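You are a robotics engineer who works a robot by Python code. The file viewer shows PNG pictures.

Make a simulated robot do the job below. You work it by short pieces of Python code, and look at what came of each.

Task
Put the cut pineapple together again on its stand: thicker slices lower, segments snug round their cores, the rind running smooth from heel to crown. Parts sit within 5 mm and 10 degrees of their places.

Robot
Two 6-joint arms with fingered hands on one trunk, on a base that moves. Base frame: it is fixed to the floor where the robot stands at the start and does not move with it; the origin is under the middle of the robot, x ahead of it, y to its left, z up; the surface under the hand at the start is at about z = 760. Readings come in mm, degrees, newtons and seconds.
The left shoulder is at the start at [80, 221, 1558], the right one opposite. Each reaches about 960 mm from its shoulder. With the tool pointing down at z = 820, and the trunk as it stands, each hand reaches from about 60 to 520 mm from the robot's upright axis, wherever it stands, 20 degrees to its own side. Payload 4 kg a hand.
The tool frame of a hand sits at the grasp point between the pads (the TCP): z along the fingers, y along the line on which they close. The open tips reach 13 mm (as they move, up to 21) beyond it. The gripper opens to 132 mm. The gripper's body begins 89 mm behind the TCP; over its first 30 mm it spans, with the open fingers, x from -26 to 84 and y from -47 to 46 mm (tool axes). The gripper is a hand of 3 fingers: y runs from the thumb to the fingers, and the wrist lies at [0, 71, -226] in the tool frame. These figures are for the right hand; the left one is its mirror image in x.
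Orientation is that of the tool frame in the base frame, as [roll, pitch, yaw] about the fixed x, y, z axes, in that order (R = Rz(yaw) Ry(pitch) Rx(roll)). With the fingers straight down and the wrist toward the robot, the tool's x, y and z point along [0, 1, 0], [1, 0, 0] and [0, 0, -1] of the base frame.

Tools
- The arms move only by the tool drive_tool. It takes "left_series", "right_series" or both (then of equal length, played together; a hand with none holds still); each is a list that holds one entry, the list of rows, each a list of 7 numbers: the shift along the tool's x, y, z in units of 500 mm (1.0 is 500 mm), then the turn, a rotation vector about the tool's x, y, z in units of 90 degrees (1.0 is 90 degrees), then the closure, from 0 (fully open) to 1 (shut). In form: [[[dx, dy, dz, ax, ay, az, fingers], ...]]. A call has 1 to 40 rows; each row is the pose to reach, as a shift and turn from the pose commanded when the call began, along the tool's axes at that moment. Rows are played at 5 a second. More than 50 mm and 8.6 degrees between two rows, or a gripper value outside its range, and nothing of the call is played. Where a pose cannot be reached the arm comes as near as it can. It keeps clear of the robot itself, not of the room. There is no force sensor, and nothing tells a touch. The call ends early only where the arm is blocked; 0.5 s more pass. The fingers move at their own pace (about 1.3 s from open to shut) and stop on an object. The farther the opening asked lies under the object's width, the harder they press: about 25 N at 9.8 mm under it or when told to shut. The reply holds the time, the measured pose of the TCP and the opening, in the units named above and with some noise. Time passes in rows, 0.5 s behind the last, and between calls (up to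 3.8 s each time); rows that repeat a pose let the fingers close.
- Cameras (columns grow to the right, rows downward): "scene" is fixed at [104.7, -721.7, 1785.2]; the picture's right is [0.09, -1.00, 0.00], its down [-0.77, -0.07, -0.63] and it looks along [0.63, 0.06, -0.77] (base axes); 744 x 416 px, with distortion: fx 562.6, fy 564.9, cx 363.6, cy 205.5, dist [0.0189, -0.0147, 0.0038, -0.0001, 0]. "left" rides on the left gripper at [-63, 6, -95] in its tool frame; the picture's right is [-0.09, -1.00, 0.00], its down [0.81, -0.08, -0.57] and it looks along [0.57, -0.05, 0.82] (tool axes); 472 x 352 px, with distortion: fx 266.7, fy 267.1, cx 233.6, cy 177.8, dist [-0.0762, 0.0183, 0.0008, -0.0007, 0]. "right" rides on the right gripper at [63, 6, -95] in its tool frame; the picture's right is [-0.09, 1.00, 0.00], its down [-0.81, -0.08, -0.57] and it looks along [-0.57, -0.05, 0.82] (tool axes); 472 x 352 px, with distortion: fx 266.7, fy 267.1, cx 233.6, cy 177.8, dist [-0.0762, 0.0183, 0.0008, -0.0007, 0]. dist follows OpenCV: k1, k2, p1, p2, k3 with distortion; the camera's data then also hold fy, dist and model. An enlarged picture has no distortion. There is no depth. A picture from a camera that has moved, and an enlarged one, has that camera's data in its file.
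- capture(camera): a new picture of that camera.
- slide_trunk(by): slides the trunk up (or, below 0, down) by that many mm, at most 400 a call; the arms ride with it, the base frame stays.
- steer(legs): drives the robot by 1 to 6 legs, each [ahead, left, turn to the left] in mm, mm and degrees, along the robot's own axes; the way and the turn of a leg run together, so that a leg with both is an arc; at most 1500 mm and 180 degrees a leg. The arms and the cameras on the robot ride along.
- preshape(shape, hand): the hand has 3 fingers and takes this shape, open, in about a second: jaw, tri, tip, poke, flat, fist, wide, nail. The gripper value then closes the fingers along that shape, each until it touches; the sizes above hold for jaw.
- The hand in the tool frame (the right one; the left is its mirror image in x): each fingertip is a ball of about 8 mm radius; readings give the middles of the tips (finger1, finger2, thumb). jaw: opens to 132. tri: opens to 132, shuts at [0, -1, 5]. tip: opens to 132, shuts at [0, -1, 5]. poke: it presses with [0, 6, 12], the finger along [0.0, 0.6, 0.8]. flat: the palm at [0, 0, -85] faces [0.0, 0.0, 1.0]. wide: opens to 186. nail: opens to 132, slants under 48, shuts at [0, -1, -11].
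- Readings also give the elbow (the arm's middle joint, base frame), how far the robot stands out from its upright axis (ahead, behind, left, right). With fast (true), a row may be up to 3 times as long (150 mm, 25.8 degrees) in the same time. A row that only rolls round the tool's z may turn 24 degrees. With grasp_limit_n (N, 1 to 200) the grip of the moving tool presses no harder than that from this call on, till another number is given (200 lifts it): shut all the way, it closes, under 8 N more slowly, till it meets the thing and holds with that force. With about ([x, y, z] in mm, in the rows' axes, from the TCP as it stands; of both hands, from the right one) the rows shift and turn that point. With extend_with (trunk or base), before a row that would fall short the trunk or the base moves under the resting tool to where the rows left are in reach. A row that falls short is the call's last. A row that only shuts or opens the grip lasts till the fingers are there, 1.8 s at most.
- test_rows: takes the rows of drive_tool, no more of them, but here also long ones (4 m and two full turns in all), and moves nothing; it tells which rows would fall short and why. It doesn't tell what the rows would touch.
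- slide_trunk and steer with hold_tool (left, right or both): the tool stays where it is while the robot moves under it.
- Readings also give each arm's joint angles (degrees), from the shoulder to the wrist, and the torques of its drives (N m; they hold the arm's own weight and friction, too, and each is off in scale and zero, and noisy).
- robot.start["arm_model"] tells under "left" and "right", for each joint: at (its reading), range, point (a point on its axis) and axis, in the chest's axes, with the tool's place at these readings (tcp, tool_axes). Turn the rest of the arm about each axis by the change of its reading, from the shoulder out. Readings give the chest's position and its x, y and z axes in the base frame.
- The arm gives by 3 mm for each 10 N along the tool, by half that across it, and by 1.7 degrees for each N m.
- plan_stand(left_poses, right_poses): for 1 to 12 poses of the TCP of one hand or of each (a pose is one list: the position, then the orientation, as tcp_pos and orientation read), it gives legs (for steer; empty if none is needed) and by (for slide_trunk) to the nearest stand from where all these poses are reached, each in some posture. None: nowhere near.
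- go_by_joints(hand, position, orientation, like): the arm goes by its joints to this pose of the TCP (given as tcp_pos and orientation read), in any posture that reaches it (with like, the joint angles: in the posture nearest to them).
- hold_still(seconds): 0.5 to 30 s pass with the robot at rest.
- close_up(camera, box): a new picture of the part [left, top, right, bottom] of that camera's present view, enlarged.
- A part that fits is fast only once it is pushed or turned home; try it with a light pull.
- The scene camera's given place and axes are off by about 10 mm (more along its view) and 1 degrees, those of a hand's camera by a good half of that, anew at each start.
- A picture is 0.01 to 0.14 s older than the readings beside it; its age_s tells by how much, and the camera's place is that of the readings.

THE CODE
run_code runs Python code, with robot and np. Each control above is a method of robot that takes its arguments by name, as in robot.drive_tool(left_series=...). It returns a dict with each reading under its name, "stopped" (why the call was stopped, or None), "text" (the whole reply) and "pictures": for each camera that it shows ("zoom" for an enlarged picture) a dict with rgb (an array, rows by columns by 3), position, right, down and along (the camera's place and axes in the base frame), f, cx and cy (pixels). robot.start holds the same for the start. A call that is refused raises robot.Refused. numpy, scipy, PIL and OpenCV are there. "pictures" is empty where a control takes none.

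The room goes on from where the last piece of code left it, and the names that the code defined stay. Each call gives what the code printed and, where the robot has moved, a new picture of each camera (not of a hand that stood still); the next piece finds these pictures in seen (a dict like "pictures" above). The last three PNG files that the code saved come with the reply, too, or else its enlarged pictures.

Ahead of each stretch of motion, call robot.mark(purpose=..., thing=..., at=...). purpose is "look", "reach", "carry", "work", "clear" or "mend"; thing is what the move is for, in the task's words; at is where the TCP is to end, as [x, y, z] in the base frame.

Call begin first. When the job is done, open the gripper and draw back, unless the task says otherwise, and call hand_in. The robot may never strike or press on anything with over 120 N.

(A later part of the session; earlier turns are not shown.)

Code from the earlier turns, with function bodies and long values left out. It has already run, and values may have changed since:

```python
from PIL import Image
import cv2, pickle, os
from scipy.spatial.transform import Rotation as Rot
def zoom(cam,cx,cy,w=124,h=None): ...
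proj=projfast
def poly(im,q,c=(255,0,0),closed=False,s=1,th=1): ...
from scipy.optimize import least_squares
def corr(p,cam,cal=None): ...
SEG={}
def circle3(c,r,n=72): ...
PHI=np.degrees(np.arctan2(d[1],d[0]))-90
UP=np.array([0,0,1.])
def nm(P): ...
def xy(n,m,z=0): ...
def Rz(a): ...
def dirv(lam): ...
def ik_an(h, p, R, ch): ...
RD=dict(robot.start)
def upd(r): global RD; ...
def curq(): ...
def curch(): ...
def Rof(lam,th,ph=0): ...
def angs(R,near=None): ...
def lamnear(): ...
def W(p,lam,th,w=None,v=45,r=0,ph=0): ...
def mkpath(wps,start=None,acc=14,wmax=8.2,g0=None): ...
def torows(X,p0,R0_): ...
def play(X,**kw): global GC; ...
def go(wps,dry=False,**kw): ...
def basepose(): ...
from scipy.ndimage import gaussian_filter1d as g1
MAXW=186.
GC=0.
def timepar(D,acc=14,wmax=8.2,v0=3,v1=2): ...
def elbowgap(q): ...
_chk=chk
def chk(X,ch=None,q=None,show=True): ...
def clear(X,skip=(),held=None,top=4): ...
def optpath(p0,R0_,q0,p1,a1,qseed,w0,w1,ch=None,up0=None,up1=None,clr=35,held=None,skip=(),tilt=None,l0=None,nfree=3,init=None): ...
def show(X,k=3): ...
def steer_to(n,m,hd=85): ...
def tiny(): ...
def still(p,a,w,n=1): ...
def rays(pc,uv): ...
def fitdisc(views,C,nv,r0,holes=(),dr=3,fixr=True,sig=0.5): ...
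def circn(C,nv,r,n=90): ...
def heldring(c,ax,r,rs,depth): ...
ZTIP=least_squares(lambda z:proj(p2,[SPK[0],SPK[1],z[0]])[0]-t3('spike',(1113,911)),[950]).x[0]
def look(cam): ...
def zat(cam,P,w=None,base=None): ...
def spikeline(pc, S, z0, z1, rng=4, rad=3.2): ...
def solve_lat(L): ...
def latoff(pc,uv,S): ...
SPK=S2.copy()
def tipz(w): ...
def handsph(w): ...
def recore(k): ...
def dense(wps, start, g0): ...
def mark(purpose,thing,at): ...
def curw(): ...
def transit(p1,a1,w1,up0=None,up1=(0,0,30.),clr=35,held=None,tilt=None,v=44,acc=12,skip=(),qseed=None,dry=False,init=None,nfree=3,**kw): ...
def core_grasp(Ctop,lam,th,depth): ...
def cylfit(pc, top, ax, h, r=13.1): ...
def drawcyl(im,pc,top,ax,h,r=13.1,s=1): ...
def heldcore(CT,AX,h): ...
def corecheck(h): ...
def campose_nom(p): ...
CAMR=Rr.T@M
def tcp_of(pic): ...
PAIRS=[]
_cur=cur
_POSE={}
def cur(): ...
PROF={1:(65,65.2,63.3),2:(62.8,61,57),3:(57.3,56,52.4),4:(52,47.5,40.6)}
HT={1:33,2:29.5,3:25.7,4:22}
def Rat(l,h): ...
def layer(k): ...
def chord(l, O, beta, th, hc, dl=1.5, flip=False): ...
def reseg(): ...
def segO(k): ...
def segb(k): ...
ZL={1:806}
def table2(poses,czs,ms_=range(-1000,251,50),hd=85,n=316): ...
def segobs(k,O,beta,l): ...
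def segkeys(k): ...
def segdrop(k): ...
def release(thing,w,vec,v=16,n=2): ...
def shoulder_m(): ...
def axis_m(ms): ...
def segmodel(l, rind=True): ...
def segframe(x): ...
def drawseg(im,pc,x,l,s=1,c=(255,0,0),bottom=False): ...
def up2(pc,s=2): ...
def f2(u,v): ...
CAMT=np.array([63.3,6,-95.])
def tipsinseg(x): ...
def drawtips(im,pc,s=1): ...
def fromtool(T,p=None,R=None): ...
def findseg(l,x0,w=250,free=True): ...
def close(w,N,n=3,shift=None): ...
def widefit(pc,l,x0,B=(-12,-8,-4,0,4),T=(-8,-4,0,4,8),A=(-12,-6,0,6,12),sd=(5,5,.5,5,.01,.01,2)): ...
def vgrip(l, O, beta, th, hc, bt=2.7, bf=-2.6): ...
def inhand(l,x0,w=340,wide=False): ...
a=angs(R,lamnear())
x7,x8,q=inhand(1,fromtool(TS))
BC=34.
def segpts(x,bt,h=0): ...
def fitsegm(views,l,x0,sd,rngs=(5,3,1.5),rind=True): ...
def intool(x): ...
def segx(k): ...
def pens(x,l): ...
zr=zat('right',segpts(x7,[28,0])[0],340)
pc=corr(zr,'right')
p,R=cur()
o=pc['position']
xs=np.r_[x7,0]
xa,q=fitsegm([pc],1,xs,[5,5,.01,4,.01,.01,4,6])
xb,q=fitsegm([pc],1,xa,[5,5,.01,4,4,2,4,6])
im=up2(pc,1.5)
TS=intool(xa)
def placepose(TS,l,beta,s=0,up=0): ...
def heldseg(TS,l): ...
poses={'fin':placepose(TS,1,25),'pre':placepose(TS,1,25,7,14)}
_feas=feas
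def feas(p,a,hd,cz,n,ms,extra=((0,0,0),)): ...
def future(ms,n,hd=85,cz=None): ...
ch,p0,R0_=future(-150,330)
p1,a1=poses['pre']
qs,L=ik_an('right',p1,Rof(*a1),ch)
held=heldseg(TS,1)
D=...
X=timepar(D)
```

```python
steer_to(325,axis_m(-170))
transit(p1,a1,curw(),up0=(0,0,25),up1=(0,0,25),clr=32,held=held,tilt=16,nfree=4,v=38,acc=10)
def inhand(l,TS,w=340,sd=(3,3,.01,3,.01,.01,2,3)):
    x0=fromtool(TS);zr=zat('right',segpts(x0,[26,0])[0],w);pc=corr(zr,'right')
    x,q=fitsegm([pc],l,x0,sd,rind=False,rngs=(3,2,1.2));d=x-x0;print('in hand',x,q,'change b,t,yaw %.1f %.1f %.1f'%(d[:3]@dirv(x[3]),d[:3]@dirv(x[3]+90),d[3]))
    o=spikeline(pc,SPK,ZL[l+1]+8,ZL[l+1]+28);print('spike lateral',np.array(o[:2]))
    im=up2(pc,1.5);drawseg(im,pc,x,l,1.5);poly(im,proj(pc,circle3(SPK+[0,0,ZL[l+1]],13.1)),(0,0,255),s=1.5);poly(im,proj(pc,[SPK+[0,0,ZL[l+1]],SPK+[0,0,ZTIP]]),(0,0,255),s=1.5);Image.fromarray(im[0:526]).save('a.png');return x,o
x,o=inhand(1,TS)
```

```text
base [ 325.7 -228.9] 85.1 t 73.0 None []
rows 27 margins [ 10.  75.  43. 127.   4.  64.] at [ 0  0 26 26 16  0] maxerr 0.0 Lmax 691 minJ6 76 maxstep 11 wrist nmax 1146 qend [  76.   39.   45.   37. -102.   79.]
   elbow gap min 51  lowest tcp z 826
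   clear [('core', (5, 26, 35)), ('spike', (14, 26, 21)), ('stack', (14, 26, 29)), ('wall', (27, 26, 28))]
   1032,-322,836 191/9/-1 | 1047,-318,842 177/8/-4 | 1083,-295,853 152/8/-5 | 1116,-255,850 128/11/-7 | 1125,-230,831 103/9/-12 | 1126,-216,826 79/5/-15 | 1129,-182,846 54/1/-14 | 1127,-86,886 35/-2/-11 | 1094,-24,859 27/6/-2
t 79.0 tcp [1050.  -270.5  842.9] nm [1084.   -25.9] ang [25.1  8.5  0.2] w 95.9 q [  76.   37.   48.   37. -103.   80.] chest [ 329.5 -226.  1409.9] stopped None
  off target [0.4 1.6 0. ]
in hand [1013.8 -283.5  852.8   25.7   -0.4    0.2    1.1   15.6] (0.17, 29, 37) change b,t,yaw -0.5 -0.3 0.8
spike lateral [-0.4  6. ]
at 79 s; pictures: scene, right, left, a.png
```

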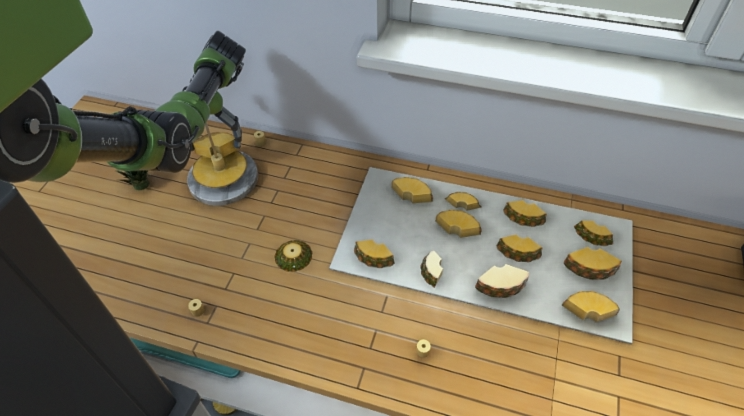

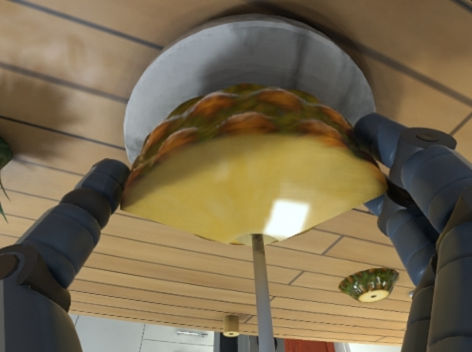

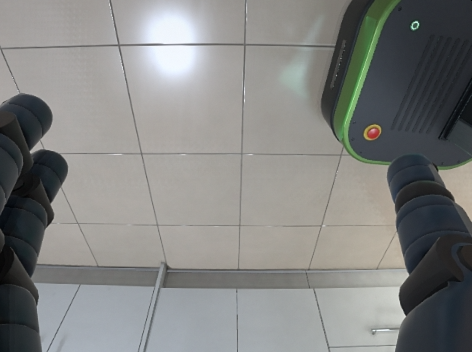

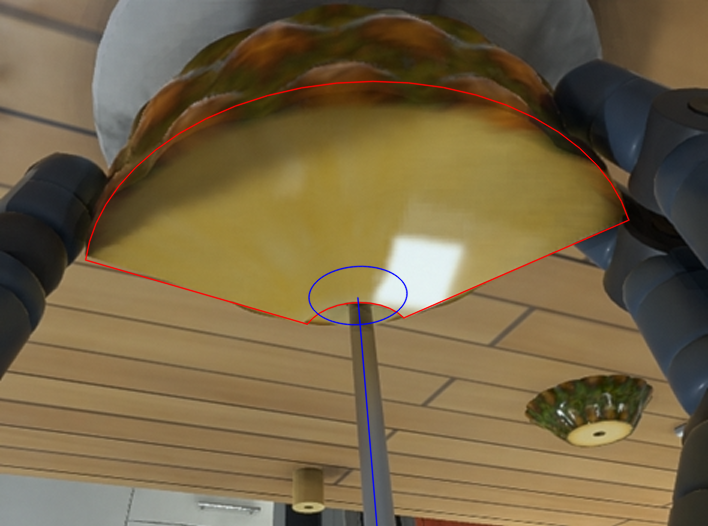

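```python
xs=fromtool(TS);zs=zat('scene',SPK+[0,0,835]);pc=corr(zs,'scene');s=2.5
x0=xs.copy();x0[6:]=0
im=up2(pc,s);drawseg(im,pc,x0,1,s,bottom=True)
poly(im,proj(pc,circle3(SPK+[0,0,ZL[2]],13.1)),(0,0,255),s=s);poly(im,proj(pc,circle3(SPK+[0,0,ZL[1]],13.1)),(0,0,255),s=s);poly(im,proj(pc,circle3(SPK+[0,0,ZL[1]],64.5)),(0,0,255),s=s)
Image.fromarray(im[130:950,450:1450]).save('a.png')
```

```text
at 79 s; pictures: a.png
```

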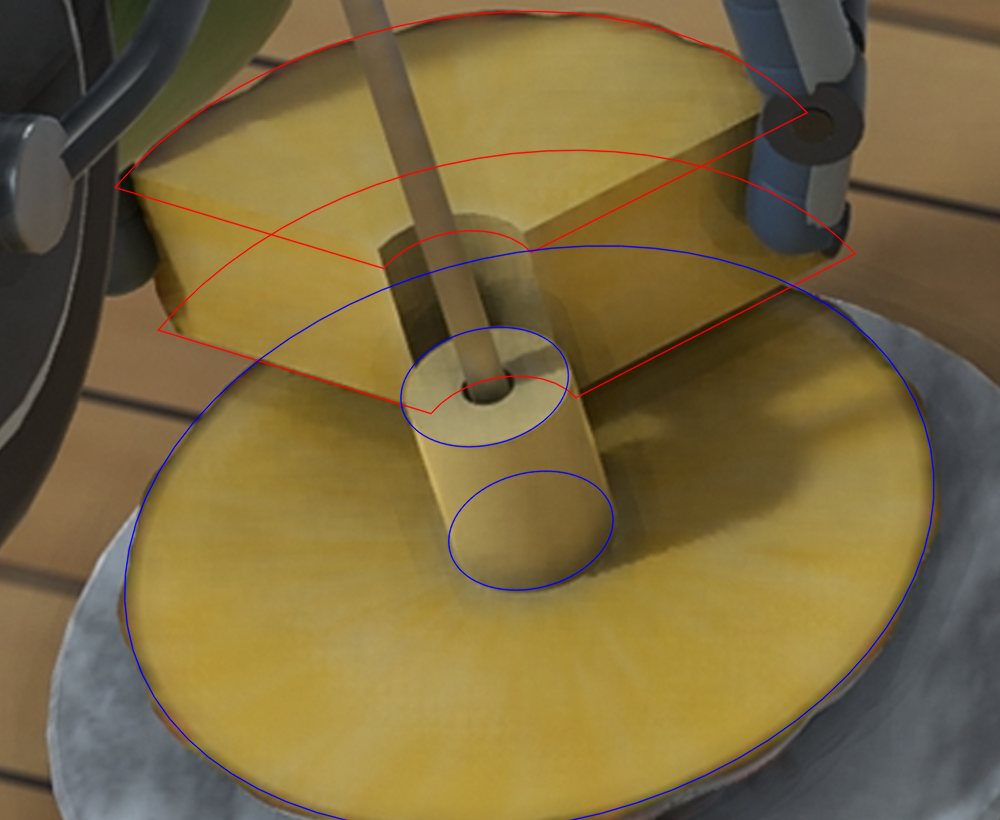

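```python
zr=zat('right',segpts(xs,[26,0])[0],340);pr=corr(zr,'right')
x0=xs.copy();x0[2]+=3;x0[:3]+=dirv(25)*3;x0[6:]=[7,0]
xf,q=fitsegm([pr,pc],1,x0,[4,4,4,3,3,2,4,4],rngs=(3,2,1.2),rind=False);print(xf,q,'vs model b,t,z',(xf-xs)[:3]@dirv(25),(xf-xs)[:3]@dirv(115),(xf-xs)[2]);pens(xf,1)
print('apex to spike b,t',(xf[:3]-SPK)@dirv(25),(xf[:3]-SPK)@dirv(115))
im=up2(pc,s);drawseg(im,pc,xf,1,s,bottom=True);im2=up2(pr,1.5);drawseg(im2,pr,xf,1,1.5)
Image.fromarray(np.hstack([im[130:580,530:1350],im2[:450,50:660]])).save('a.png')
```

```text
[1015.9 -282.7  856.7   25.4    3.1    0.3    4.     3.6] (0.09, 63, 72) vs model b,t,z 1.6539266831991666 0.07515390987979575 3.92767741565126
tips b,t,h [[46.9, -50.9, -19.6], [23.3, -50.2, -16.5], [36.0, 58.9, -16.4]] sink f1 4.1 f2(face) 3.1 thumb 5.2 at 59 deg
apex to spike b,t 9.303479749533274 1.6293247100163257
at 79 s; pictures: a.png
```

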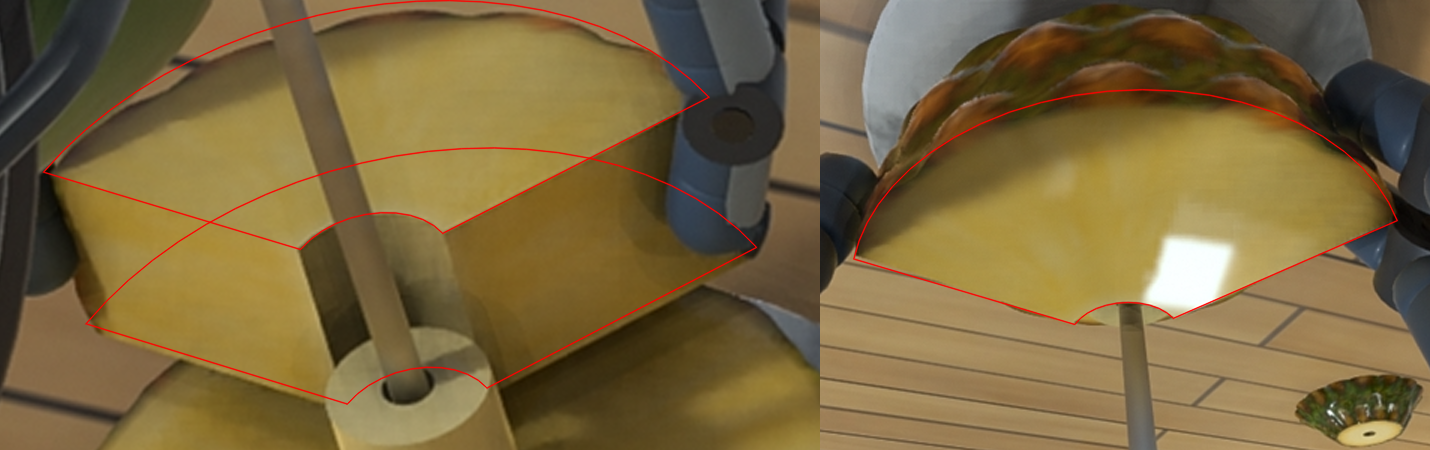

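```python
p,R=cur();a=np.array(angs(R,lamnear()));d=-dirv(25)*6.8-dirv(115)*1.4-UP*14.3
go([W(p+d+dirv(25)*2.5+UP*3,a[0]-.4,a[1]-.3,v=6,r=3),W(p+d,a[0]-.4,a[1]-.3,v=2.5)])
mark('clear','segment of the thickest slice',p+d+[0,0,30])
p,R=cur();a=np.array(angs(R,lamnear()));play(still(p,a,122,3))
def seated(l,beta,views=('right','scene'),s0=0):
    x0=np.r_[SPK[:2]+dirv(beta)[:2]*s0,ZL[l]+HT[l],beta,0,0,0,0];ims=[];pcs=[]
    for c in views:
        z=zat(c,segpts(x0,[22,0])[0],340 if c=='right' else 124);pcs.append(corr(z,c))
    x,q=fitsegm(pcs,l,x0,[3,3,1.0,4,.01,.01,.01,.01],rngs=(4,2,1.2));e=x[:3]-SPK
    print('seated: out %.1f side %.1f top %.1f beta %.1f'%(e@dirv(beta),e@dirv(beta+90),x[2],x[3]),q)
    for c,pc in zip(views,pcs):
        s=1.3 if c=='right' else 1.6;im=up2(pc,s);drawseg(im,pc,x,l,s);poly(im,proj(pc,circle3(SPK+[0,0,ZL[l+1]],13.1)),(0,0,255),s=s)
        ims.append(im[:450] if c=='right' else im[108:558,280:900])
    Image.fromarray(np.hstack(ims)).save('a.png');return x
xE=seated(1,25)
```

```text
rows 4 margins [ 31.  86.  44. 127.  13.  93.] at [3 0 1 0 0 0] maxerr 0.0 Lmax 690 minJ6 101 maxstep 1 wrist nmax 1143 qend [  76.   37.   46.   37. -101.   78.]
   elbow gap min 124  lowest tcp z 829
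t 80.8 tcp [1044.4 -273.2  830.1] nm [1079.1  -29.8] ang [25.1  8.5  0.1] w 95.9 q [  77.   37.   47.   37. -102.   78.] chest [ 329.5 -226.  1409.9] stopped None
  off target [0.8 0.1 1.5]
t 82.3 tcp [1044.8 -274.1  831.6] nm [1079.7  -30.6] ang [25.1  8.6  0.1] w 123.0 q [  77.   36.   47.   37. -102.   78.] chest [ 329.2 -226.1 1409.9] stopped None
  off target [ 0.4 -0.9  1.5]
seated: out -0.3 side -0.9 top 839.8 beta 27.4 (0.14, 106, 130)
at 82 s; pictures: scene, right, a.png
```

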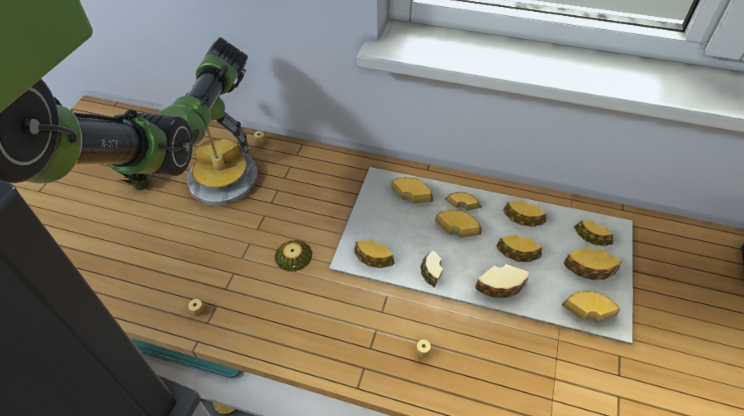

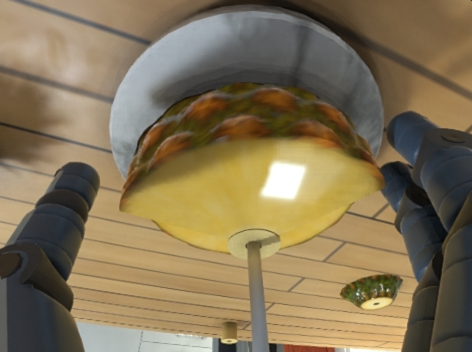

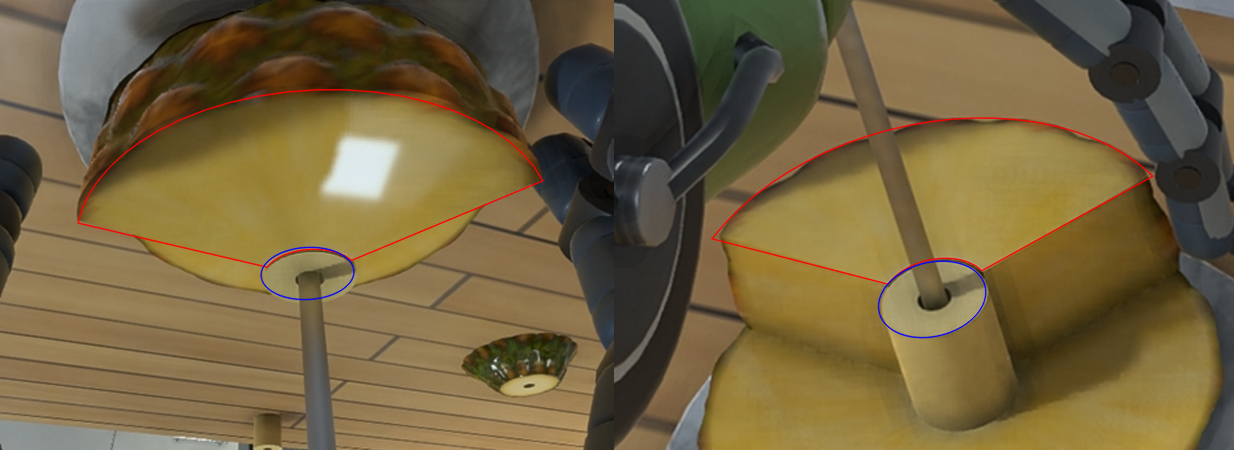

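```python
ZL={1:806.6};[ZL.__setitem__(l+1,ZL[l]+HT[l]) for l in (1,2,3,4)]
PLACED={'E':xE};segobs('E',SPK+[0,0,ZL[1]],xE[3],1)
reseg()
for k in SEG:
    if k not in PLACED: segobs(k,segO(k),segb(k),layer(k))
def lift(dz,v=14,out=None):
    p,R=cur();a=angs(R,lamnear());q=p+[0,0,dz]+(0 if out is None else out)
    X=mkpath([W(q,*a[:2],ph=a[2],v=v)]);Q,M,E=chk(X,show=False);assert E.max()<1.5,(M.min(0),E.max());return X
def scenefit(k):
    x0=segx(k);z=zat('scene',segpts(x0,[28,0])[0]);pc=corr(z,'scene');x,q=fitsegm([pc],layer(k),x0,[4,4,.01,4,.01,.01,.01,.01],rngs=(4,2,1.2));print('scene check',k,q,(x-x0)[:4]);return x,q
def goto_pick(name,gp,ga,wopen,ms,n=322,h=42,up0=(0,0,45),clr=30,tilt=None,nfree=4,skip=()):
    mark('reach',name,gp);o,hd=basepose();d=xy(n,axis_m(ms))-np.r_[o,0]
    move=np.linalg.norm(d)>15
    transit(gp+[0,0,h]-(d if move else 0),ga,wopen,up0=up0,up1=None if move else (0,0,20),clr=clr,nfree=nfree,skip=skip)
    if move: steer_to(n,axis_m(ms))
    print('to grasp',gp-cur()[0])
scenefit('K');gp,ga,gw=vgrip(1,segO('K'),segb('K'),9,18)
table2({'K':(gp,ga),'Kup':(gp+[0,0,45],ga)},(1410,),range(-800,-500,25),n=322)
mark('clear','segment of the thickest slice',cur()[0]+[0,0,28]);X=lift(28);clear(X);play(X)
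```

```text
scene check K (0.24, 54, 66) [ 0.4  0.2  0.  -0.3]
ms from range(-800, -500, 25) cz (1410,)
  K        ########1111
  Kup      ########1111
   clear [('E4', (5, 0, 7)), ('spike', (8, 1, 21)), ('E3', (9, 0, 13)), ('E2', (12, 0, 7))]
t 83.4 tcp [1043.4 -274.3  857.2] nm [1078.4  -31.1] ang [24.6  8.5 -0.1] w 123.0 q [  77.   35.   54.   38. -106.   82.] chest [ 329.2 -226.1 1409.9] stopped None
  off target [-1.4 -0.2 -2.4]
at 83 s; pictures: scene, right, 300_zoom.png
```

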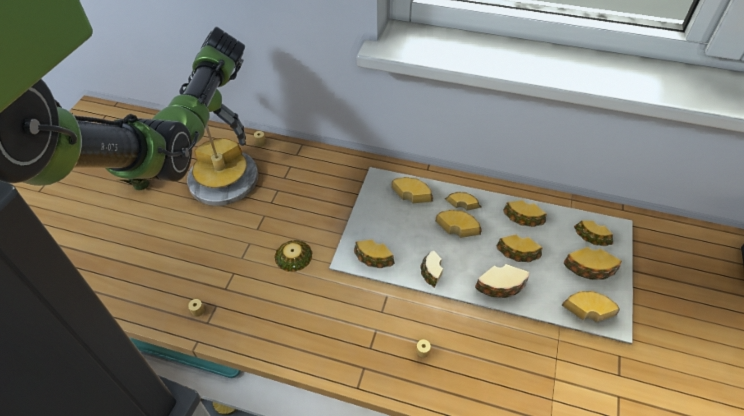

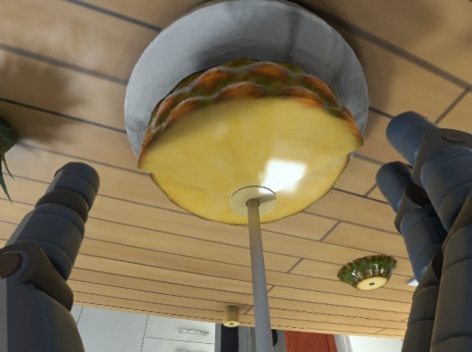

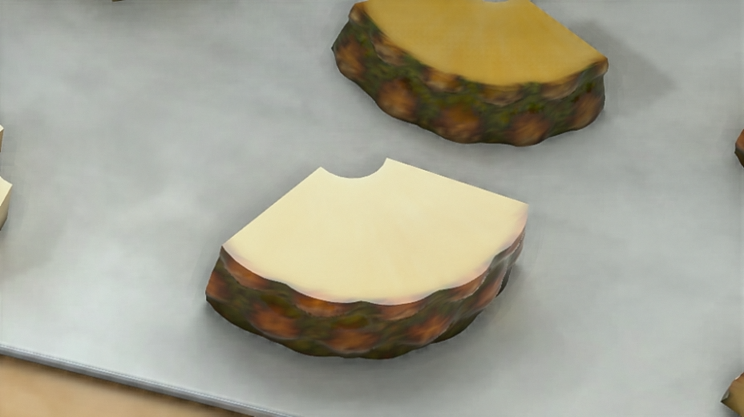

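```python
_zoom=zoom;_PRED={}
def rawlook(cam): return robot.capture(camera=cam)['pictures'][cam]
def cur():
    k=RD['clock']
    if k not in _POSE:
        pic=rawlook('right');p1,R1_=tcp_of(pic);p2,R2_=_cur();o,M=campose_nom(pic);PAIRS.append(np.r_[R2_.T@(o-p2),np.degrees(Rot.from_matrix(R2_.T@M@CAMR.T).as_rotvec())])
        p=(p1+p2)/2;Rm=Rot.from_matrix([R1_,R2_]).mean()
        if k in _PRED:
            pp,Rp,w=_PRED[k]
            if np.linalg.norm(pp-p)<2.6: p=w*pp+(1-w)*p;Rm=Rot.from_matrix([Rm.as_matrix(),Rp]).mean(weights=[1-w*.6,w*.6])
        _POSE[k]=(p,Rm.as_matrix())
    return _POSE[k][0].copy(),_POSE[k][1].copy()
def repose(pic):
    p,R=cur();pic=dict(pic);pic['position']=p+R@CAMT;pic['right'],pic['down'],pic['along']=(R@CAMR).T;return pic
def look(cam): return repose(rawlook(cam)) if cam=='right' else rawlook(cam)
def zoom(cam,cx,cy,w=124,h=None):
    z=_zoom(cam,cx,cy,w,h);return repose(z) if cam=='right' else z
def play(X,**kw):
    global GC
    p,R=cur();ref=(p,R)
    for i in range(0,len(X),40):
        Y=X[i:i+40];r=upd(robot.drive_tool(right_series=[torows(Y,*ref)],**kw));GC=float(Y[-1,6]);ref=(Y[-1,:3],Rof(*Y[-1,3:6]))
        if r['stopped']: print('STOPPED',r['text'][:600]);break
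    if not r['stopped']: _PRED[RD['clock']]=(*ref,0.5 if np.linalg.norm(ref[0]-p)<70 else 0.2)
    p,R=cur();print('t',RD['clock'],'nmz',nm(p),'ang',np.array(angs(R,lamnear())),'w',RD['right_gripper_width'],'off',p-X[-1,:3],[l for l in r['text'].split('\n') if 'short' in l or 'block' in l]);return r
def chk(X,ch=None,q=None,show=True):
    Q,M,E=_chk(X,ch,q,False)
    if show: print('plan rows',len(X),'margins',M.min(0).round(0),'err %.1f elbow %.0f lowz %.0f'%(E.max(),min(elbowgap(x) for x in Q),X[:,2].min()))
    return Q,M,E
_POSE.clear();print(np.array(PAIRS).mean(0).round(2).tolist(),np.array(PAIRS).std(0).round(2).tolist(),len(PAIRS))
goto_pick('second segment of the thickest slice',gp,ga,gw+26,-650,up0=dirv(10)*25+[0,0,25])
xe,q=findseg(1,segx('K'))
```

```text
[63.36, 5.81, -94.84, 0.11, 0.15, 0.06] [1.29, 0.84, 0.78, 0.12, 0.07, 0.08] 18
plan rows 28 margins [ 11.  56.  38. 127.   4.  49.] err 0.0 elbow 63 lowz 826
   clear [('spike', (13, 0, 21)), ('E3', (16, 0, 12)), ('E4', (17, 0, 6)), ('E1', (22, 0, 12))]
   1084,-31,864 25/8/-0 | 1137,-85,918 39/-8/-14 | 1122,-182,881 69/-6/-29 | 1072,-212,843 100/3/-28 | 1029,-217,842 133/10/-23 | 990,-238,846 166/15/-14 | 942,-273,826 198/11/-3
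t 89.5 nmz [ 931.1 -274.   832.4] ang [208.6   9.1   0.4] w 126.7 off [-0.5  0.2  0.8] []
base [ 320.2 -714.7] 84.7 t 93.1 None []
to grasp [  4.4   8.1 -43.7]
seg [ 770.8 -935.6  801.   204.4] (0.18, 54, 66) moved [-0.9 -0.4  1.3 -0.9]
at 93 s; pictures: scene, right, left, a.png
```

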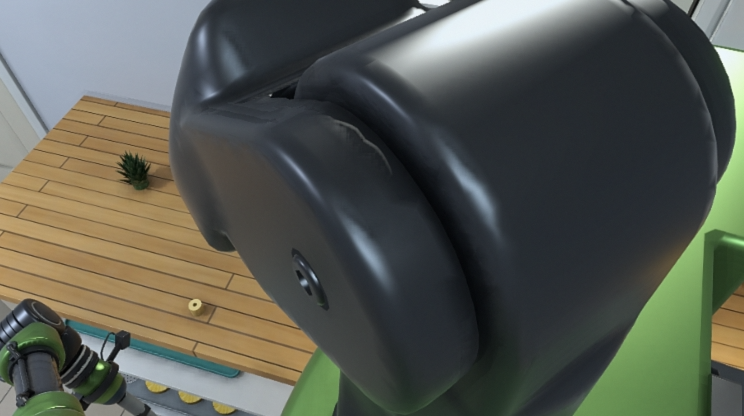

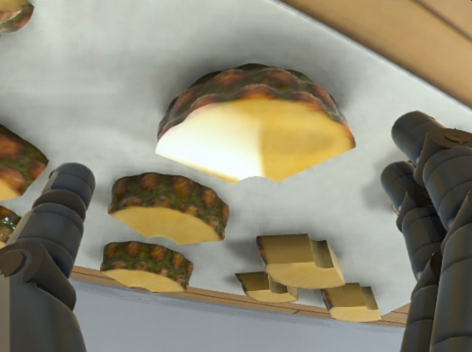

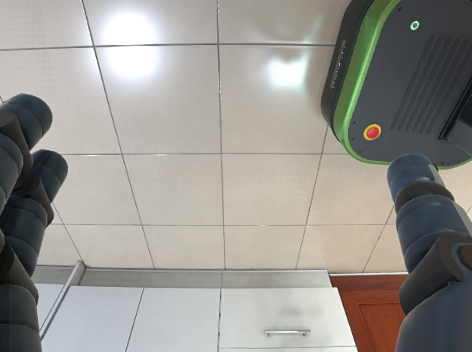

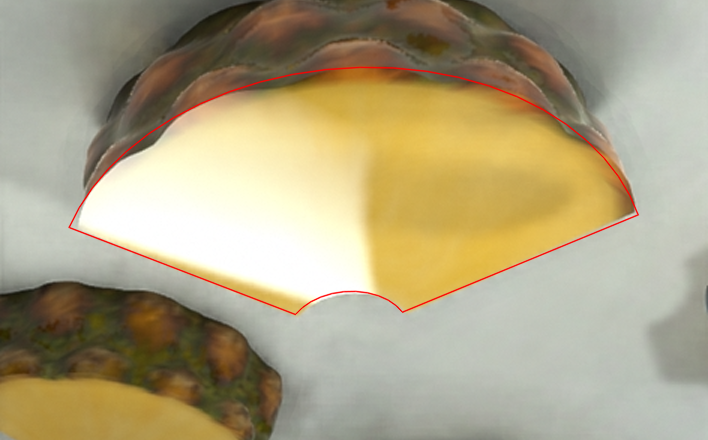

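```python
def vgrip(l,O,beta,th,hc,bt=2.2,flip=False):
    # one corner centred between the two fingers, thumb on the other corner
    b=dirv(beta);t=dirv(beta+90);R_=Rat(l,hc);s=-1 if flip else 1
    T=O+hc*UP+b*(R_*.51+bt)+s*t*(R_*.86+8.5);w=2*R_*.86+8.5+0.6-17
    lam=beta+(180 if flip else 0);R=Rof(lam,th)
    return T-R@np.array([0,-(w/2+9),5]),np.array([lam,th,0]),w
ZTRAY=767.
def findseg(l,x0,w=250,zsd=0.5,save=True):
    x0=x0.copy();zr=zat('right',segpts(x0,[30,0])[0],w);pc=corr(zr,'right')
    x,q=fitsegm([pc],l,x0,[5,5,zsd,5,.01,.01,.01],rngs=(4,2,1.2))
    if q[1]<48: x,q=widefit(pc,l,x0,B=(-9,9),sd=(5,5,zsd,5,.01,.01,.01))
    if save: im=up2(pc,1.2);drawseg(im,pc,x,l,1.2);Image.fromarray(im[30:390]).save('a.png')
    print('seg',x[:4],q,'moved',(x-x0)[:4]);return x,q
def descend(k,xe,grip,wopen,skip=None):
    gp,ga,gw=grip(xe);p,R=cur()
    X=mkpath([W(gp+[0,0,max(22,min(30,p[2]-gp[2]-8))],*ga[:2],ph=ga[2],w=wopen,v=14,r=8),W(gp,*ga[:2],ph=ga[2],v=10)]);Q,M,E=chk(X);clear(X,skip=segkeys(k));assert E.max()<1;play(X)
def squeeze(x5,grip,N,under=12):
    gp,ga,gw=grip(x5);p,R=cur();a=np.array(angs(R,lamnear()));sh=(gp-p)*[1,1,0];a[0]+=(ga[0]-a[0]+180)%360-180;print('shift',sh,'yaw',a[0]-angs(R,lamnear())[0])
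    assert np.linalg.norm(sh)<5
    play(np.vstack([still(p+sh,a,gw+12),still(p+sh,a,gw+2),still(p+sh,a,gw-under,3)]),grasp_limit_n=N);print(RD['right_fingertips'])
def heldfit(l,x5,rise=3.5,w=340):
    zr=zat('right',segpts(x5,[28,0])[0],w);pc=corr(zr,'right');x0=x5.copy();x0[2]+=rise;x0[6]=5
    x,q=fitsegm([pc],l,x0,[5,5,.01,5,.01,.01,3,.01],rind=False)
    if q[1]<28: x,q=widefit(pc,l,x0,B=(-8,8),sd=(5,5,.01,5,.01,.01,3))
    d=x-x5;print('held',x,q,'moved b,t,yaw %.1f %.1f %.1f'%(d[:3]@dirv(x[3]),d[:3]@dirv(x[3]+90),d[3]));pens(x,l)
    im=up2(pc,1.2);drawseg(im,pc,x,l,1.2);Image.fromarray(im[30:390]).save('a.png');return x,q
gK=lambda x:vgrip(1,np.r_[x[:2],x[2]-33],x[3],9,18)
xe,q=findseg(1,segx('K'),save=False);descend('K',xe,gK,126);x5,q=findseg(1,xe,340);print(tipsinseg(x5))
```

```text
seg [ 771.5 -934.9  800.2  204.8] (0.17, 55, 66) moved [-0.2  0.2  0.2 -0.5]
plan rows 5 margins [ 13.  57.  39. 133.  46.  52.] err 0.0 elbow 65 lowz 790
   clear [('table', (11, 4, 0)), ('G1', (40, 4, 12)), ('G0', (43, 3, 12)), ('G3', (46, 4, 12))]
t 94.8 nmz [ 931.1 -753.8  789.9] ang [204.8   8.9   0.1] w 126.7 off [-0.3  0.7 -0.3] []
seg [ 771.1 -934.5  800.2  205.4] (0.14, 60, 66) moved [-0.4  0.4  0.   0.6]
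[[46.0, -68.2, -17.4], [22.9, -68.5, -13.3], [37.1, 74.5, -13.7]]
at 95 s; pictures: scene, right, a.png
```

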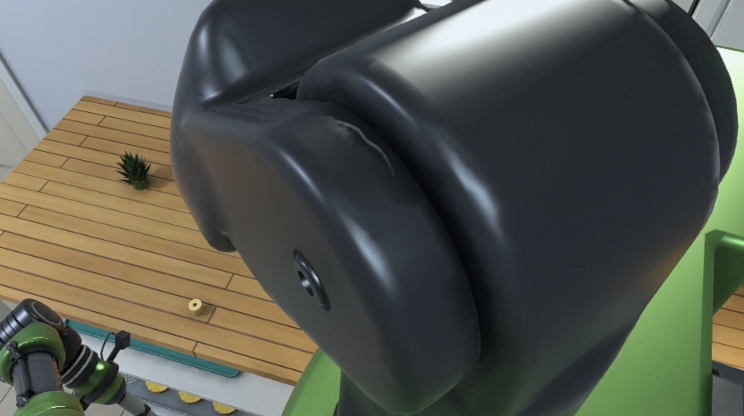

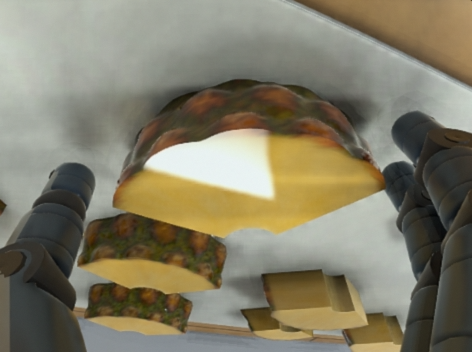

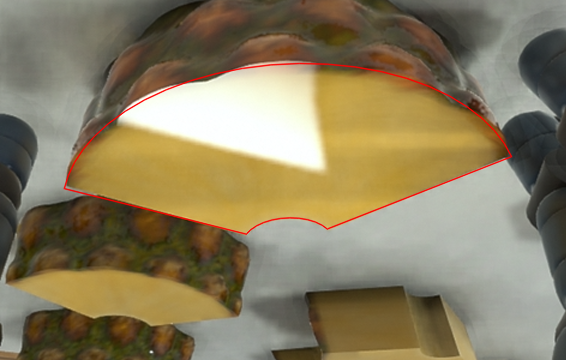

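```python
squeeze(x5,gK,10);xh,q=heldfit(1,x5)
ok=q[1]>=24 and np.linalg.norm((xh-x5)[:2])<8 and abs(xh[3]-x5[3])<7
if ok:
    TS=intool(xh);segdrop('K');mark('carry','second segment of the thickest slice',SPK+dirv(267)*40+[0,0,830])
    play(lift(48,v=13));x0=fromtool(TS);x0[4:]=0;xh2,q=heldfit(1,x0,rise=0)
    TS=intool(xh2)
    table2({'fin':placepose(TS,1,267),'pre':placepose(TS,1,267,7,14),'up':placepose(TS,1,267,7,50)},(1410,),range(-650,-100,25),n=322)
```

```text
shift [ 0.1 -0.7  0. ] yaw 0.5708966494698586
t 97.1 nmz [ 930.9 -754.6  789.7] ang [205.4   9.1   0.3] w 84.0 off [-0.5 -0.1 -0.2] []
[[12.3, 49.2, 6.2], [-12.0, 51.5, 5.6], [0.0, -48.9, 4.6]]
held [ 775.6 -929.8  803.7  219.6    0.     0.     5.9    0. ] (0.08, 65, 65) moved b,t,yaw -6.1 -2.3 14.2
tips b,t,h [[41.2, -53.8, -22.3], [17.5, -50.2, -17.9], [53.9, 44.1, -18.4]] sink f1 5.6 f2(face) -1.9 thumb 4.6 at 39 deg
at 97 s; pictures: scene, right, a.png
```

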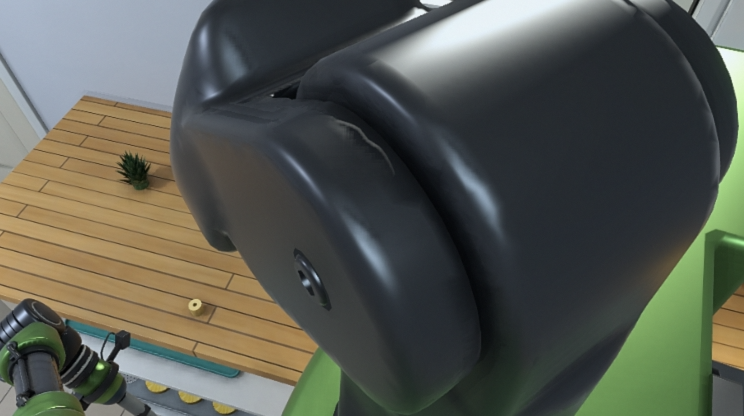

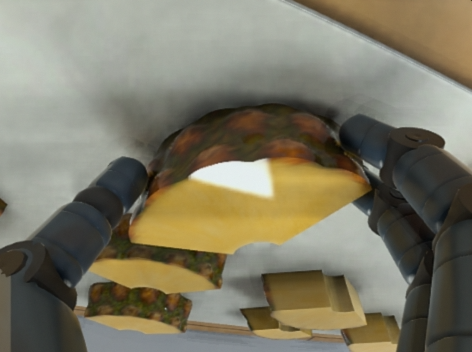

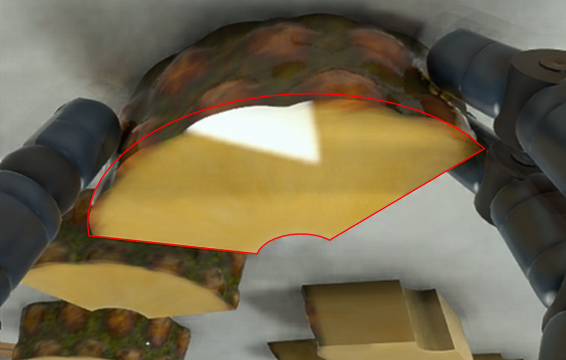

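```python
x0=xh.copy();xh2,q=heldfit(1,x0,rise=0)
p,R=cur();ims=[]
for i in (2,0):
    z=zat('right',p+R@np.array(RD['right_fingertips'][i]),120);im=(255*(z['rgb']/255.)**0.6).astype(np.uint8);drawtips(im,corr(z,'right'));ims.append(im[:350])
Image.fromarray(np.hstack(ims)).save('b.png');print(RD['text'][300:900])
```

```text
held [ 775.5 -929.8  803.7  219.6    0.     0.     5.9    0. ] (0.06, 37, 37) moved b,t,yaw 0.1 -0.0 -0.1
tips b,t,h [[41.2, -53.8, -22.3], [17.5, -50.2, -17.9], [53.8, 44.2, -18.4]] sink f1 5.6 f2(face) -1.9 thumb 4.7 at 39 deg
21.65, 0.61, 7.99, 0.12, -0.71, 0.52]
left_elbow: [207.8, -405.5, 1219.7]
right_tcp_pos: [735.6, -945.7, 790.3]
right_orientation: [-179.7, 9.2, -167.6]
right_gripper_width: 84.0
right_shape: wide
right_fingertips: [[12.3, 49.2, 6.2], [-12.0, 51.5, 5.6], [0.0, -48.9, 4.6]]
right_joint angles: [93.9, -8.9, 0.0, 101.8, -30.7, -64.5, -114.8]
right_joint torques: [-0.85, 4.99, -1.25, 7.5, -0.19, 0.34, 0.21]
right_elbow: [365.2, -753.7, 1033.5]
right joints allow a turn about the tool's z of: [80.0, -40.0]
trunk travel left (down, up): [-663.0, 177.0]
robot x, y, heading: [149.5, -769.6, 71.7]
stan
at 97 s; pictures: a.png, b.png
```

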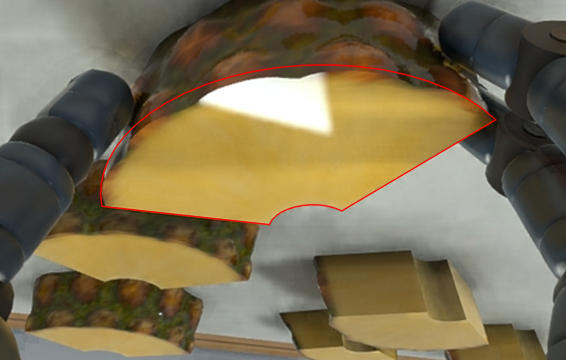

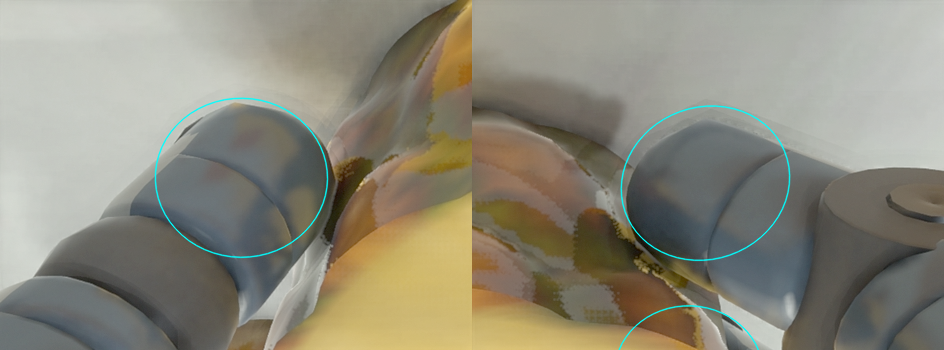

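```python
def vgrip(l,O,beta,th,hc,bt=1.1,bv=4.3,flip=False,lead=1.5):
    # one corner between the two fingers (their middle bv outward of it), thumb bt outward of the other corner
    b=dirv(beta);t=dirv(beta+90);R_=Rat(l,hc);s=-1 if flip else 1
    T=O+hc*UP+b*(R_*.51+bt)+s*t*(R_*.86+8.8-lead);w=2*R_*.86+8.8+3.5-17
    lam=beta+(180 if flip else 0)+s*np.degrees((bv-bt)/(w+17));R=Rof(lam,th)
    return T-R@np.array([0,-(w/2+9),5]),np.array([lam,th,0]),w
def squeeze(x5,grip,N,under=14):
    gp,ga,gw=grip(x5);p,R=cur();a=np.array(angs(R,lamnear()));sh=(gp-p)*[1,1,0];a[0]+=(ga[0]-a[0]+180)%360-180;print('shift',sh,'yaw %.1f'%(a[0]-angs(R,lamnear())[0]),'gw %.1f'%gw)
    assert np.linalg.norm(sh)<5
    play(np.vstack([still(p+sh,a,gw+d) for d in (12,6,1,-4,-9,-under,-under)]),grasp_limit_n=N);print(RD['right_fingertips'])
mark('mend','second segment of the thickest slice',cur()[0])
p,R=cur();a=np.array(angs(R,lamnear()));x0=xh.copy();x0[2]=800.2;x0[6]=0
gp,ga,gw=gK(x0)
X=np.vstack([still(p,a,128,2),timepar(dense([W(gp,*ga[:2],v=8)],np.r_[p,a],1-128/MAXW))]);chk(X)
for s_ in X[2:]:
    R_=Rof(*s_[3:6]);print([((s_[:3]+R_@t-x0[:3])@segframe(x0))[:2].round(0).tolist() for t in ([12,72,5],[-12,72,5],[0,-73,5])])
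play(X);x5,q=findseg(1,x0,340);print(tipsinseg(x5))
```

```text
plan rows 7 margins [ 10.  57.  45. 133.  50.  38.] err 0.0 elbow 65 lowz 790
[[37.0, -76.0], [14.0, -70.0], [57.0, 68.0]]
[[40.0, -75.0], [17.0, -71.0], [51.0, 70.0]]
[[45.0, -73.0], [21.0, -72.0], [42.0, 72.0]]
[[48.0, -72.0], [25.0, -72.0], [36.0, 73.0]]
[[50.0, -71.0], [26.0, -72.0], [34.0, 74.0]]
t 99.9 nmz [ 938.4 -754.6  790.4] ang [221.1   8.8  -0.1] w 129.1 off [ 0.2 -0.5  0.2] []
seg [ 784.  -926.8  800.4  226.3] (0.12, 61, 66) moved [8.4 2.9 0.2 6.7]
[[49.9, -78.2, -16.3], [26.6, -75.2, -12.5], [50.7, 67.7, -15.5]]
at 100 s; pictures: scene, right, a.png
```

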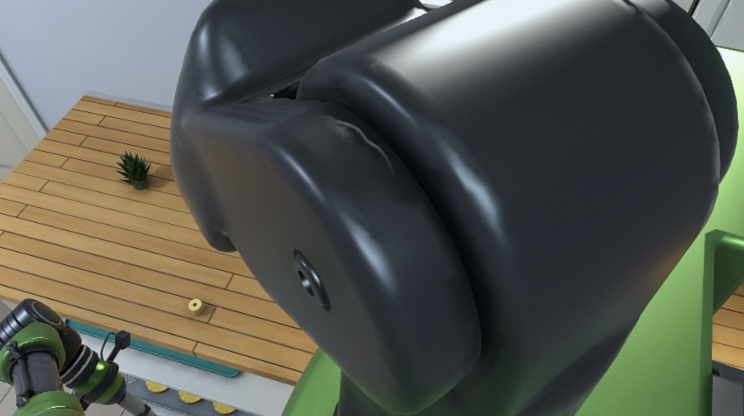

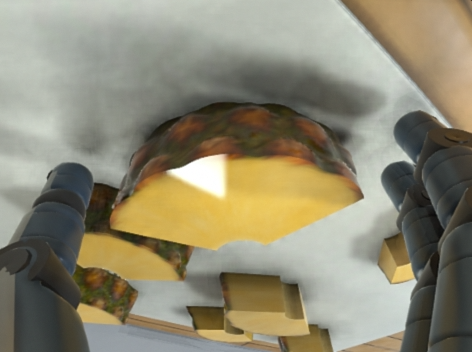

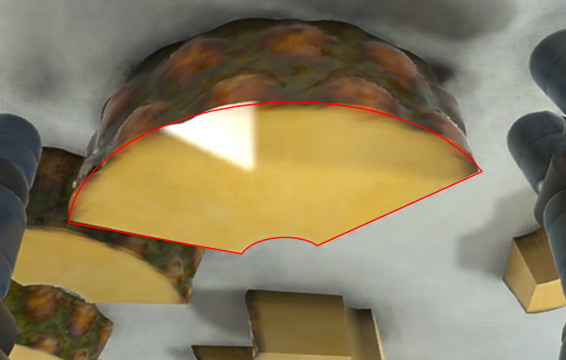

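```python
gK=lambda x:vgrip(1,np.r_[x[:2],x[2]-33],x[3],9,23)
gp,ga,gw=gK(x5);p,R=cur();a=np.array(angs(R,lamnear()));print(gw)
X=timepar(dense([W(gp,*ga[:2],w=gw+13,v=6)],np.r_[p,a],GC));chk(X);clear(X,skip=segkeys('K'))
play(X);x5,q=findseg(1,x5,340);print(tipsinseg(x5),RD['right_fingertips'])
```

```text
106.58779063360875
plan rows 4 margins [ 10.  58.  46. 144.  58.  29.] err 0.0 elbow 65 lowz 791
   clear [('G1', (-2, 3, 12)), ('G0', (0, 3, 12)), ('G3', (11, 3, 12)), ('table', (12, 0, 0))]
t 101.5 nmz [ 949.3 -752.   795.7] ang [227.8   9.2   0.1] w 119.9 off [0.7 0.1 0.3] []
seg [ 783.1 -925.8  800.3  226. ] (0.13, 62, 66) moved [-0.9  1.  -0.1 -0.4]
[[49.3, -58.6, -13.5], [25.0, -58.8, -10.0], [33.3, 63.5, -11.0]] [[12.9, 61.6, 6.7], [-11.6, 61.0, 7.2], [0.7, -61.0, 6.5]]
at 101 s; pictures: scene, right, a.png
```

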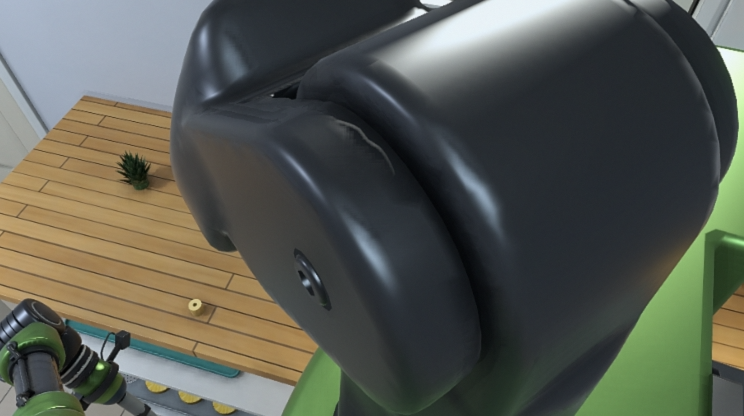

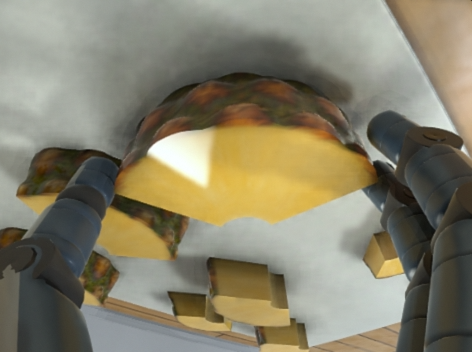

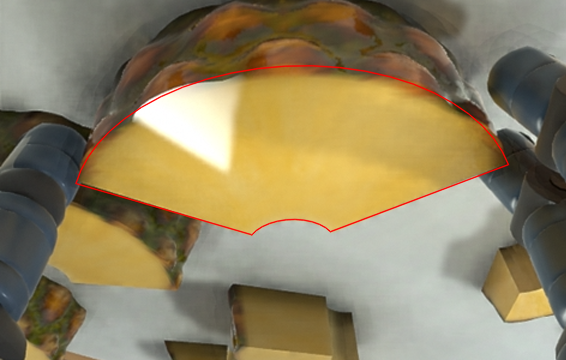

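```python
close(93,10,3);xh,q=heldfit(1,x5)
def seatedgrip(xh,x5,l,q):
    T=np.array(tipsinseg(xh));an=abs(np.degrees(np.arctan2(T[2,1],T[2,0])));return q[1]>=22 and 55<an<66 and abs((xh[3]-x5[3]+180)%360-180)<7
ok=seatedgrip(xh,x5,1,q);print(ok)
if ok:
    TS=intool(xh);segdrop('K');mark('carry','second segment of the thickest slice',SPK+dirv(267)*40+[0,0,830])
    play(lift(46,v=13));print(RD['right_fingertips']);x0=fromtool(TS);x0[4:]=0;xh2,q=heldfit(1,x0,rise=0)
    TS=intool(xh2)
    table2({'fin':placepose(TS,1,267),'pre':placepose(TS,1,267,7,14),'up':placepose(TS,1,267,7,50)},(1410,),range(-650,-100,25),n=322)
```

```text
t 103.5 nmz [ 948.5 -752.2  795.8] ang [227.9   9.3   0.2] w 95.9 off [-0.8 -0.   0.1] []
[[11.4, 55.3, 4.6], [-12.3, 52.6, 6.0], [-0.5, -55.6, 4.9]]
held [ 777.2 -927.2  803.8  226.6    0.    -0.     7.1    0. ] (0.05, 36, 37) moved b,t,yaw 5.6 -2.0 0.7
tips b,t,h [[42.3, -51.3, -14.7], [18.7, -49.1, -12.2], [28.2, 59.3, -12.6]] sink f1 6.6 f2(face) -0.4 thumb 8.3 at 65 deg
True
t 105.2 nmz [ 948.9 -752.4  841.5] ang [227.8   9.1  -0.2] w 95.4 off [ 0.3 -0.3 -0.3] []
[[12.7, 54.9, 5.9], [-12.0, 55.2, 6.2], [-0.4, -56.8, 4.1]]
held [ 777.9 -927.1  849.5 -133.9    0.    -0.     8.8    0. ] (0.19, 32, 37) moved b,t,yaw -0.5 -0.2 -0.4
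tips b,t,h [[44.4, -50.4, -15.7], [20.0, -51.4, -12.1], [28.5, 60.9, -12.1]] sink f1 6.0 f2(face) -0.4 thumb 6.7 at 65 deg
ms from range(-650, -100, 25) cz (1410,)
  fin      ....################77
  pre      ....################77
  up       ...#################77
at 105 s; pictures: scene, right, a.png
```

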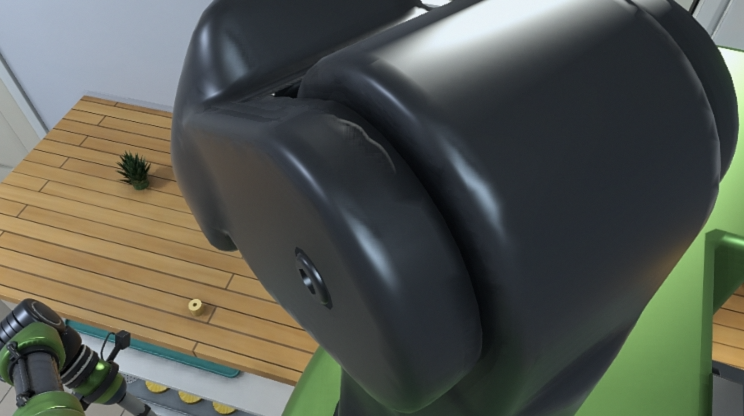

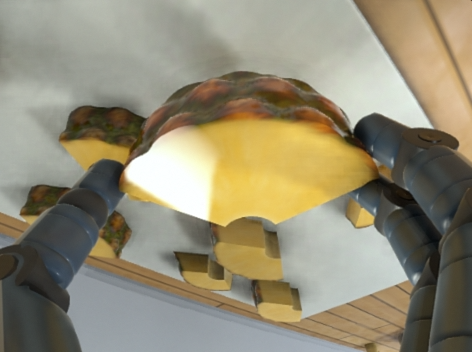

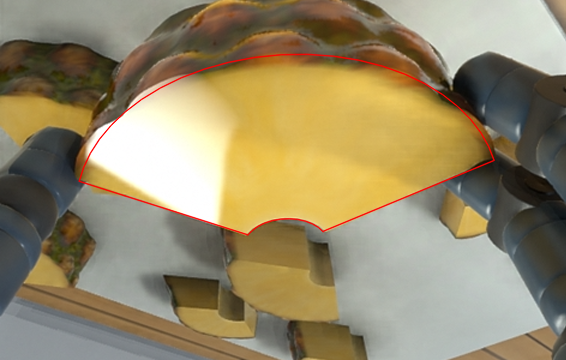

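```python
def sinks(x,l,flip=False):
    T=np.array(tipsinseg(x));fr,ff=(1,0) if flip else (0,1);s=-1 if flip else 1
    return Rat(l,HT[l]+T[fr,2])+8-np.hypot(*T[fr,:2]),8-(-.866*T[ff,0]-.5*s*T[ff,1])
def balance(x,l,flip=False):
    o=corr(look('right'),'right')['position'];u=(x[:3]-o);u/=-u[2];best=None
    for d in np.arange(-3,5,0.1):
        y=x.copy();y[:3]+=u*d;a,b=sinks(y,l,flip);e=abs(a-b-0.5)
        if best is None or e<best[0]: best=(e,d,y)
    print('balanced: lowered %.1f'%best[1]);pens(best[2],l);return best[2]
xb=balance(xh2,1);xb[2]=cur()[0][2]+(x5[2]-795.7)+0.7;TS=intool(xb);print(TS[0])
def carry(name,l,beta,s,ms,n=322,tilt=10,pre=(4,13),nfree=3,clr=30):
    p1,a1=placepose(TS,l,beta,s+pre[0],pre[1]);mark('carry',name,placepose(TS,l,beta,s)[0])
    if abs(shoulder_m()-ms)>20: steer_to(n,axis_m(ms))
    transit(p1,a1,curw(),up0=(0,0,30),up1=dirv(beta)*15+[0,0,22],clr=clr,held=heldseg(TS,l),tilt=tilt,nfree=nfree,v=40,acc=10)
def prelook(l,beta,flip=False):
    x0=fromtool(TS);x0[3]=beta+(x0[3]-beta+180)%360-180;zr=zat('right',segpts(x0,[22,0])[0],340);pc=corr(zr,'right')
    xs=x0.copy();o=pc['position'];x,q=fitsegm([pc],l,xs,(2,2,2,2,.01,.01,2,.01),rind=False,rngs=(3,2,1.2))
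    print('in hand yaw %.1f side %.1f'%(x[3]-x0[3],(x-x0)[:3]@dirv(beta+90)),q,'up along ray %.1f'%(x[2]-x0[2]))
    sp=spikeline(pc,SPK,ZL[l+1]+12,ZL[l+1]+32);print('spike lateral',np.array(sp[:2]))
    im=up2(pc,1.3);drawseg(im,pc,x,l,1.3);poly(im,proj(pc,circle3(SPK+[0,0,ZL[l+1]],13.1)),(0,0,255),s=1.3)
    for k,y in PLACED.items():
        if layer(k)==l: drawseg(im,pc,y,l,1.3,(0,0,255))
    Image.fromarray(im[0:450]).save('a.png');return x,sp
carry('second segment of the thickest slice',1,267,10,-520)
x,sp=prelook(1,267)
```

```text
balanced: lowered 2.6
tips b,t,h [[48.2, -50.3, -13.1], [23.8, -51.3, -9.5], [32.4, 61.0, -9.5]] sink f1 3.3 f2(face) 3.0 thumb 4.6 at 62 deg
[-35.5   3.3   0.3]
base [ 323.1 -583.6] 85.0 t 107.4 None []
plan rows 17 margins [ 10.  59.  37. 138.  47.  27.] err 0.0 elbow 64 lowz 846
   clear [('E4', (4, 16, 32)), ('E2', (8, 16, 35)), ('core', (12, 16, 35)), ('stack', (14, 16, 29))]
   953,-612,846 228/9/-0 | 965,-569,852 232/9/-1 | 984,-495,850 238/9/-1 | 1002,-418,848 245/9/-0 | 1020,-341,852 251/9/-0 | 1033,-263,859 256/9/-1 | 1042,-184,861 262/9/-1 | 1046,-122,856 267/9/-0 | 1047,-100,847 269/9/-0
t 111.5 nmz [1048.6 -100.5  848.9] ang [268.4   9.3   0.1] w 93.8 off [ 1.1 -0.6  1.6] []
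in hand yaw -0.4 side -1.0 (0.21, 24, 35) up along ray 0.2
spike lateral [0.9 5.9]
at 112 s; pictures: scene, right, left, a.png
```

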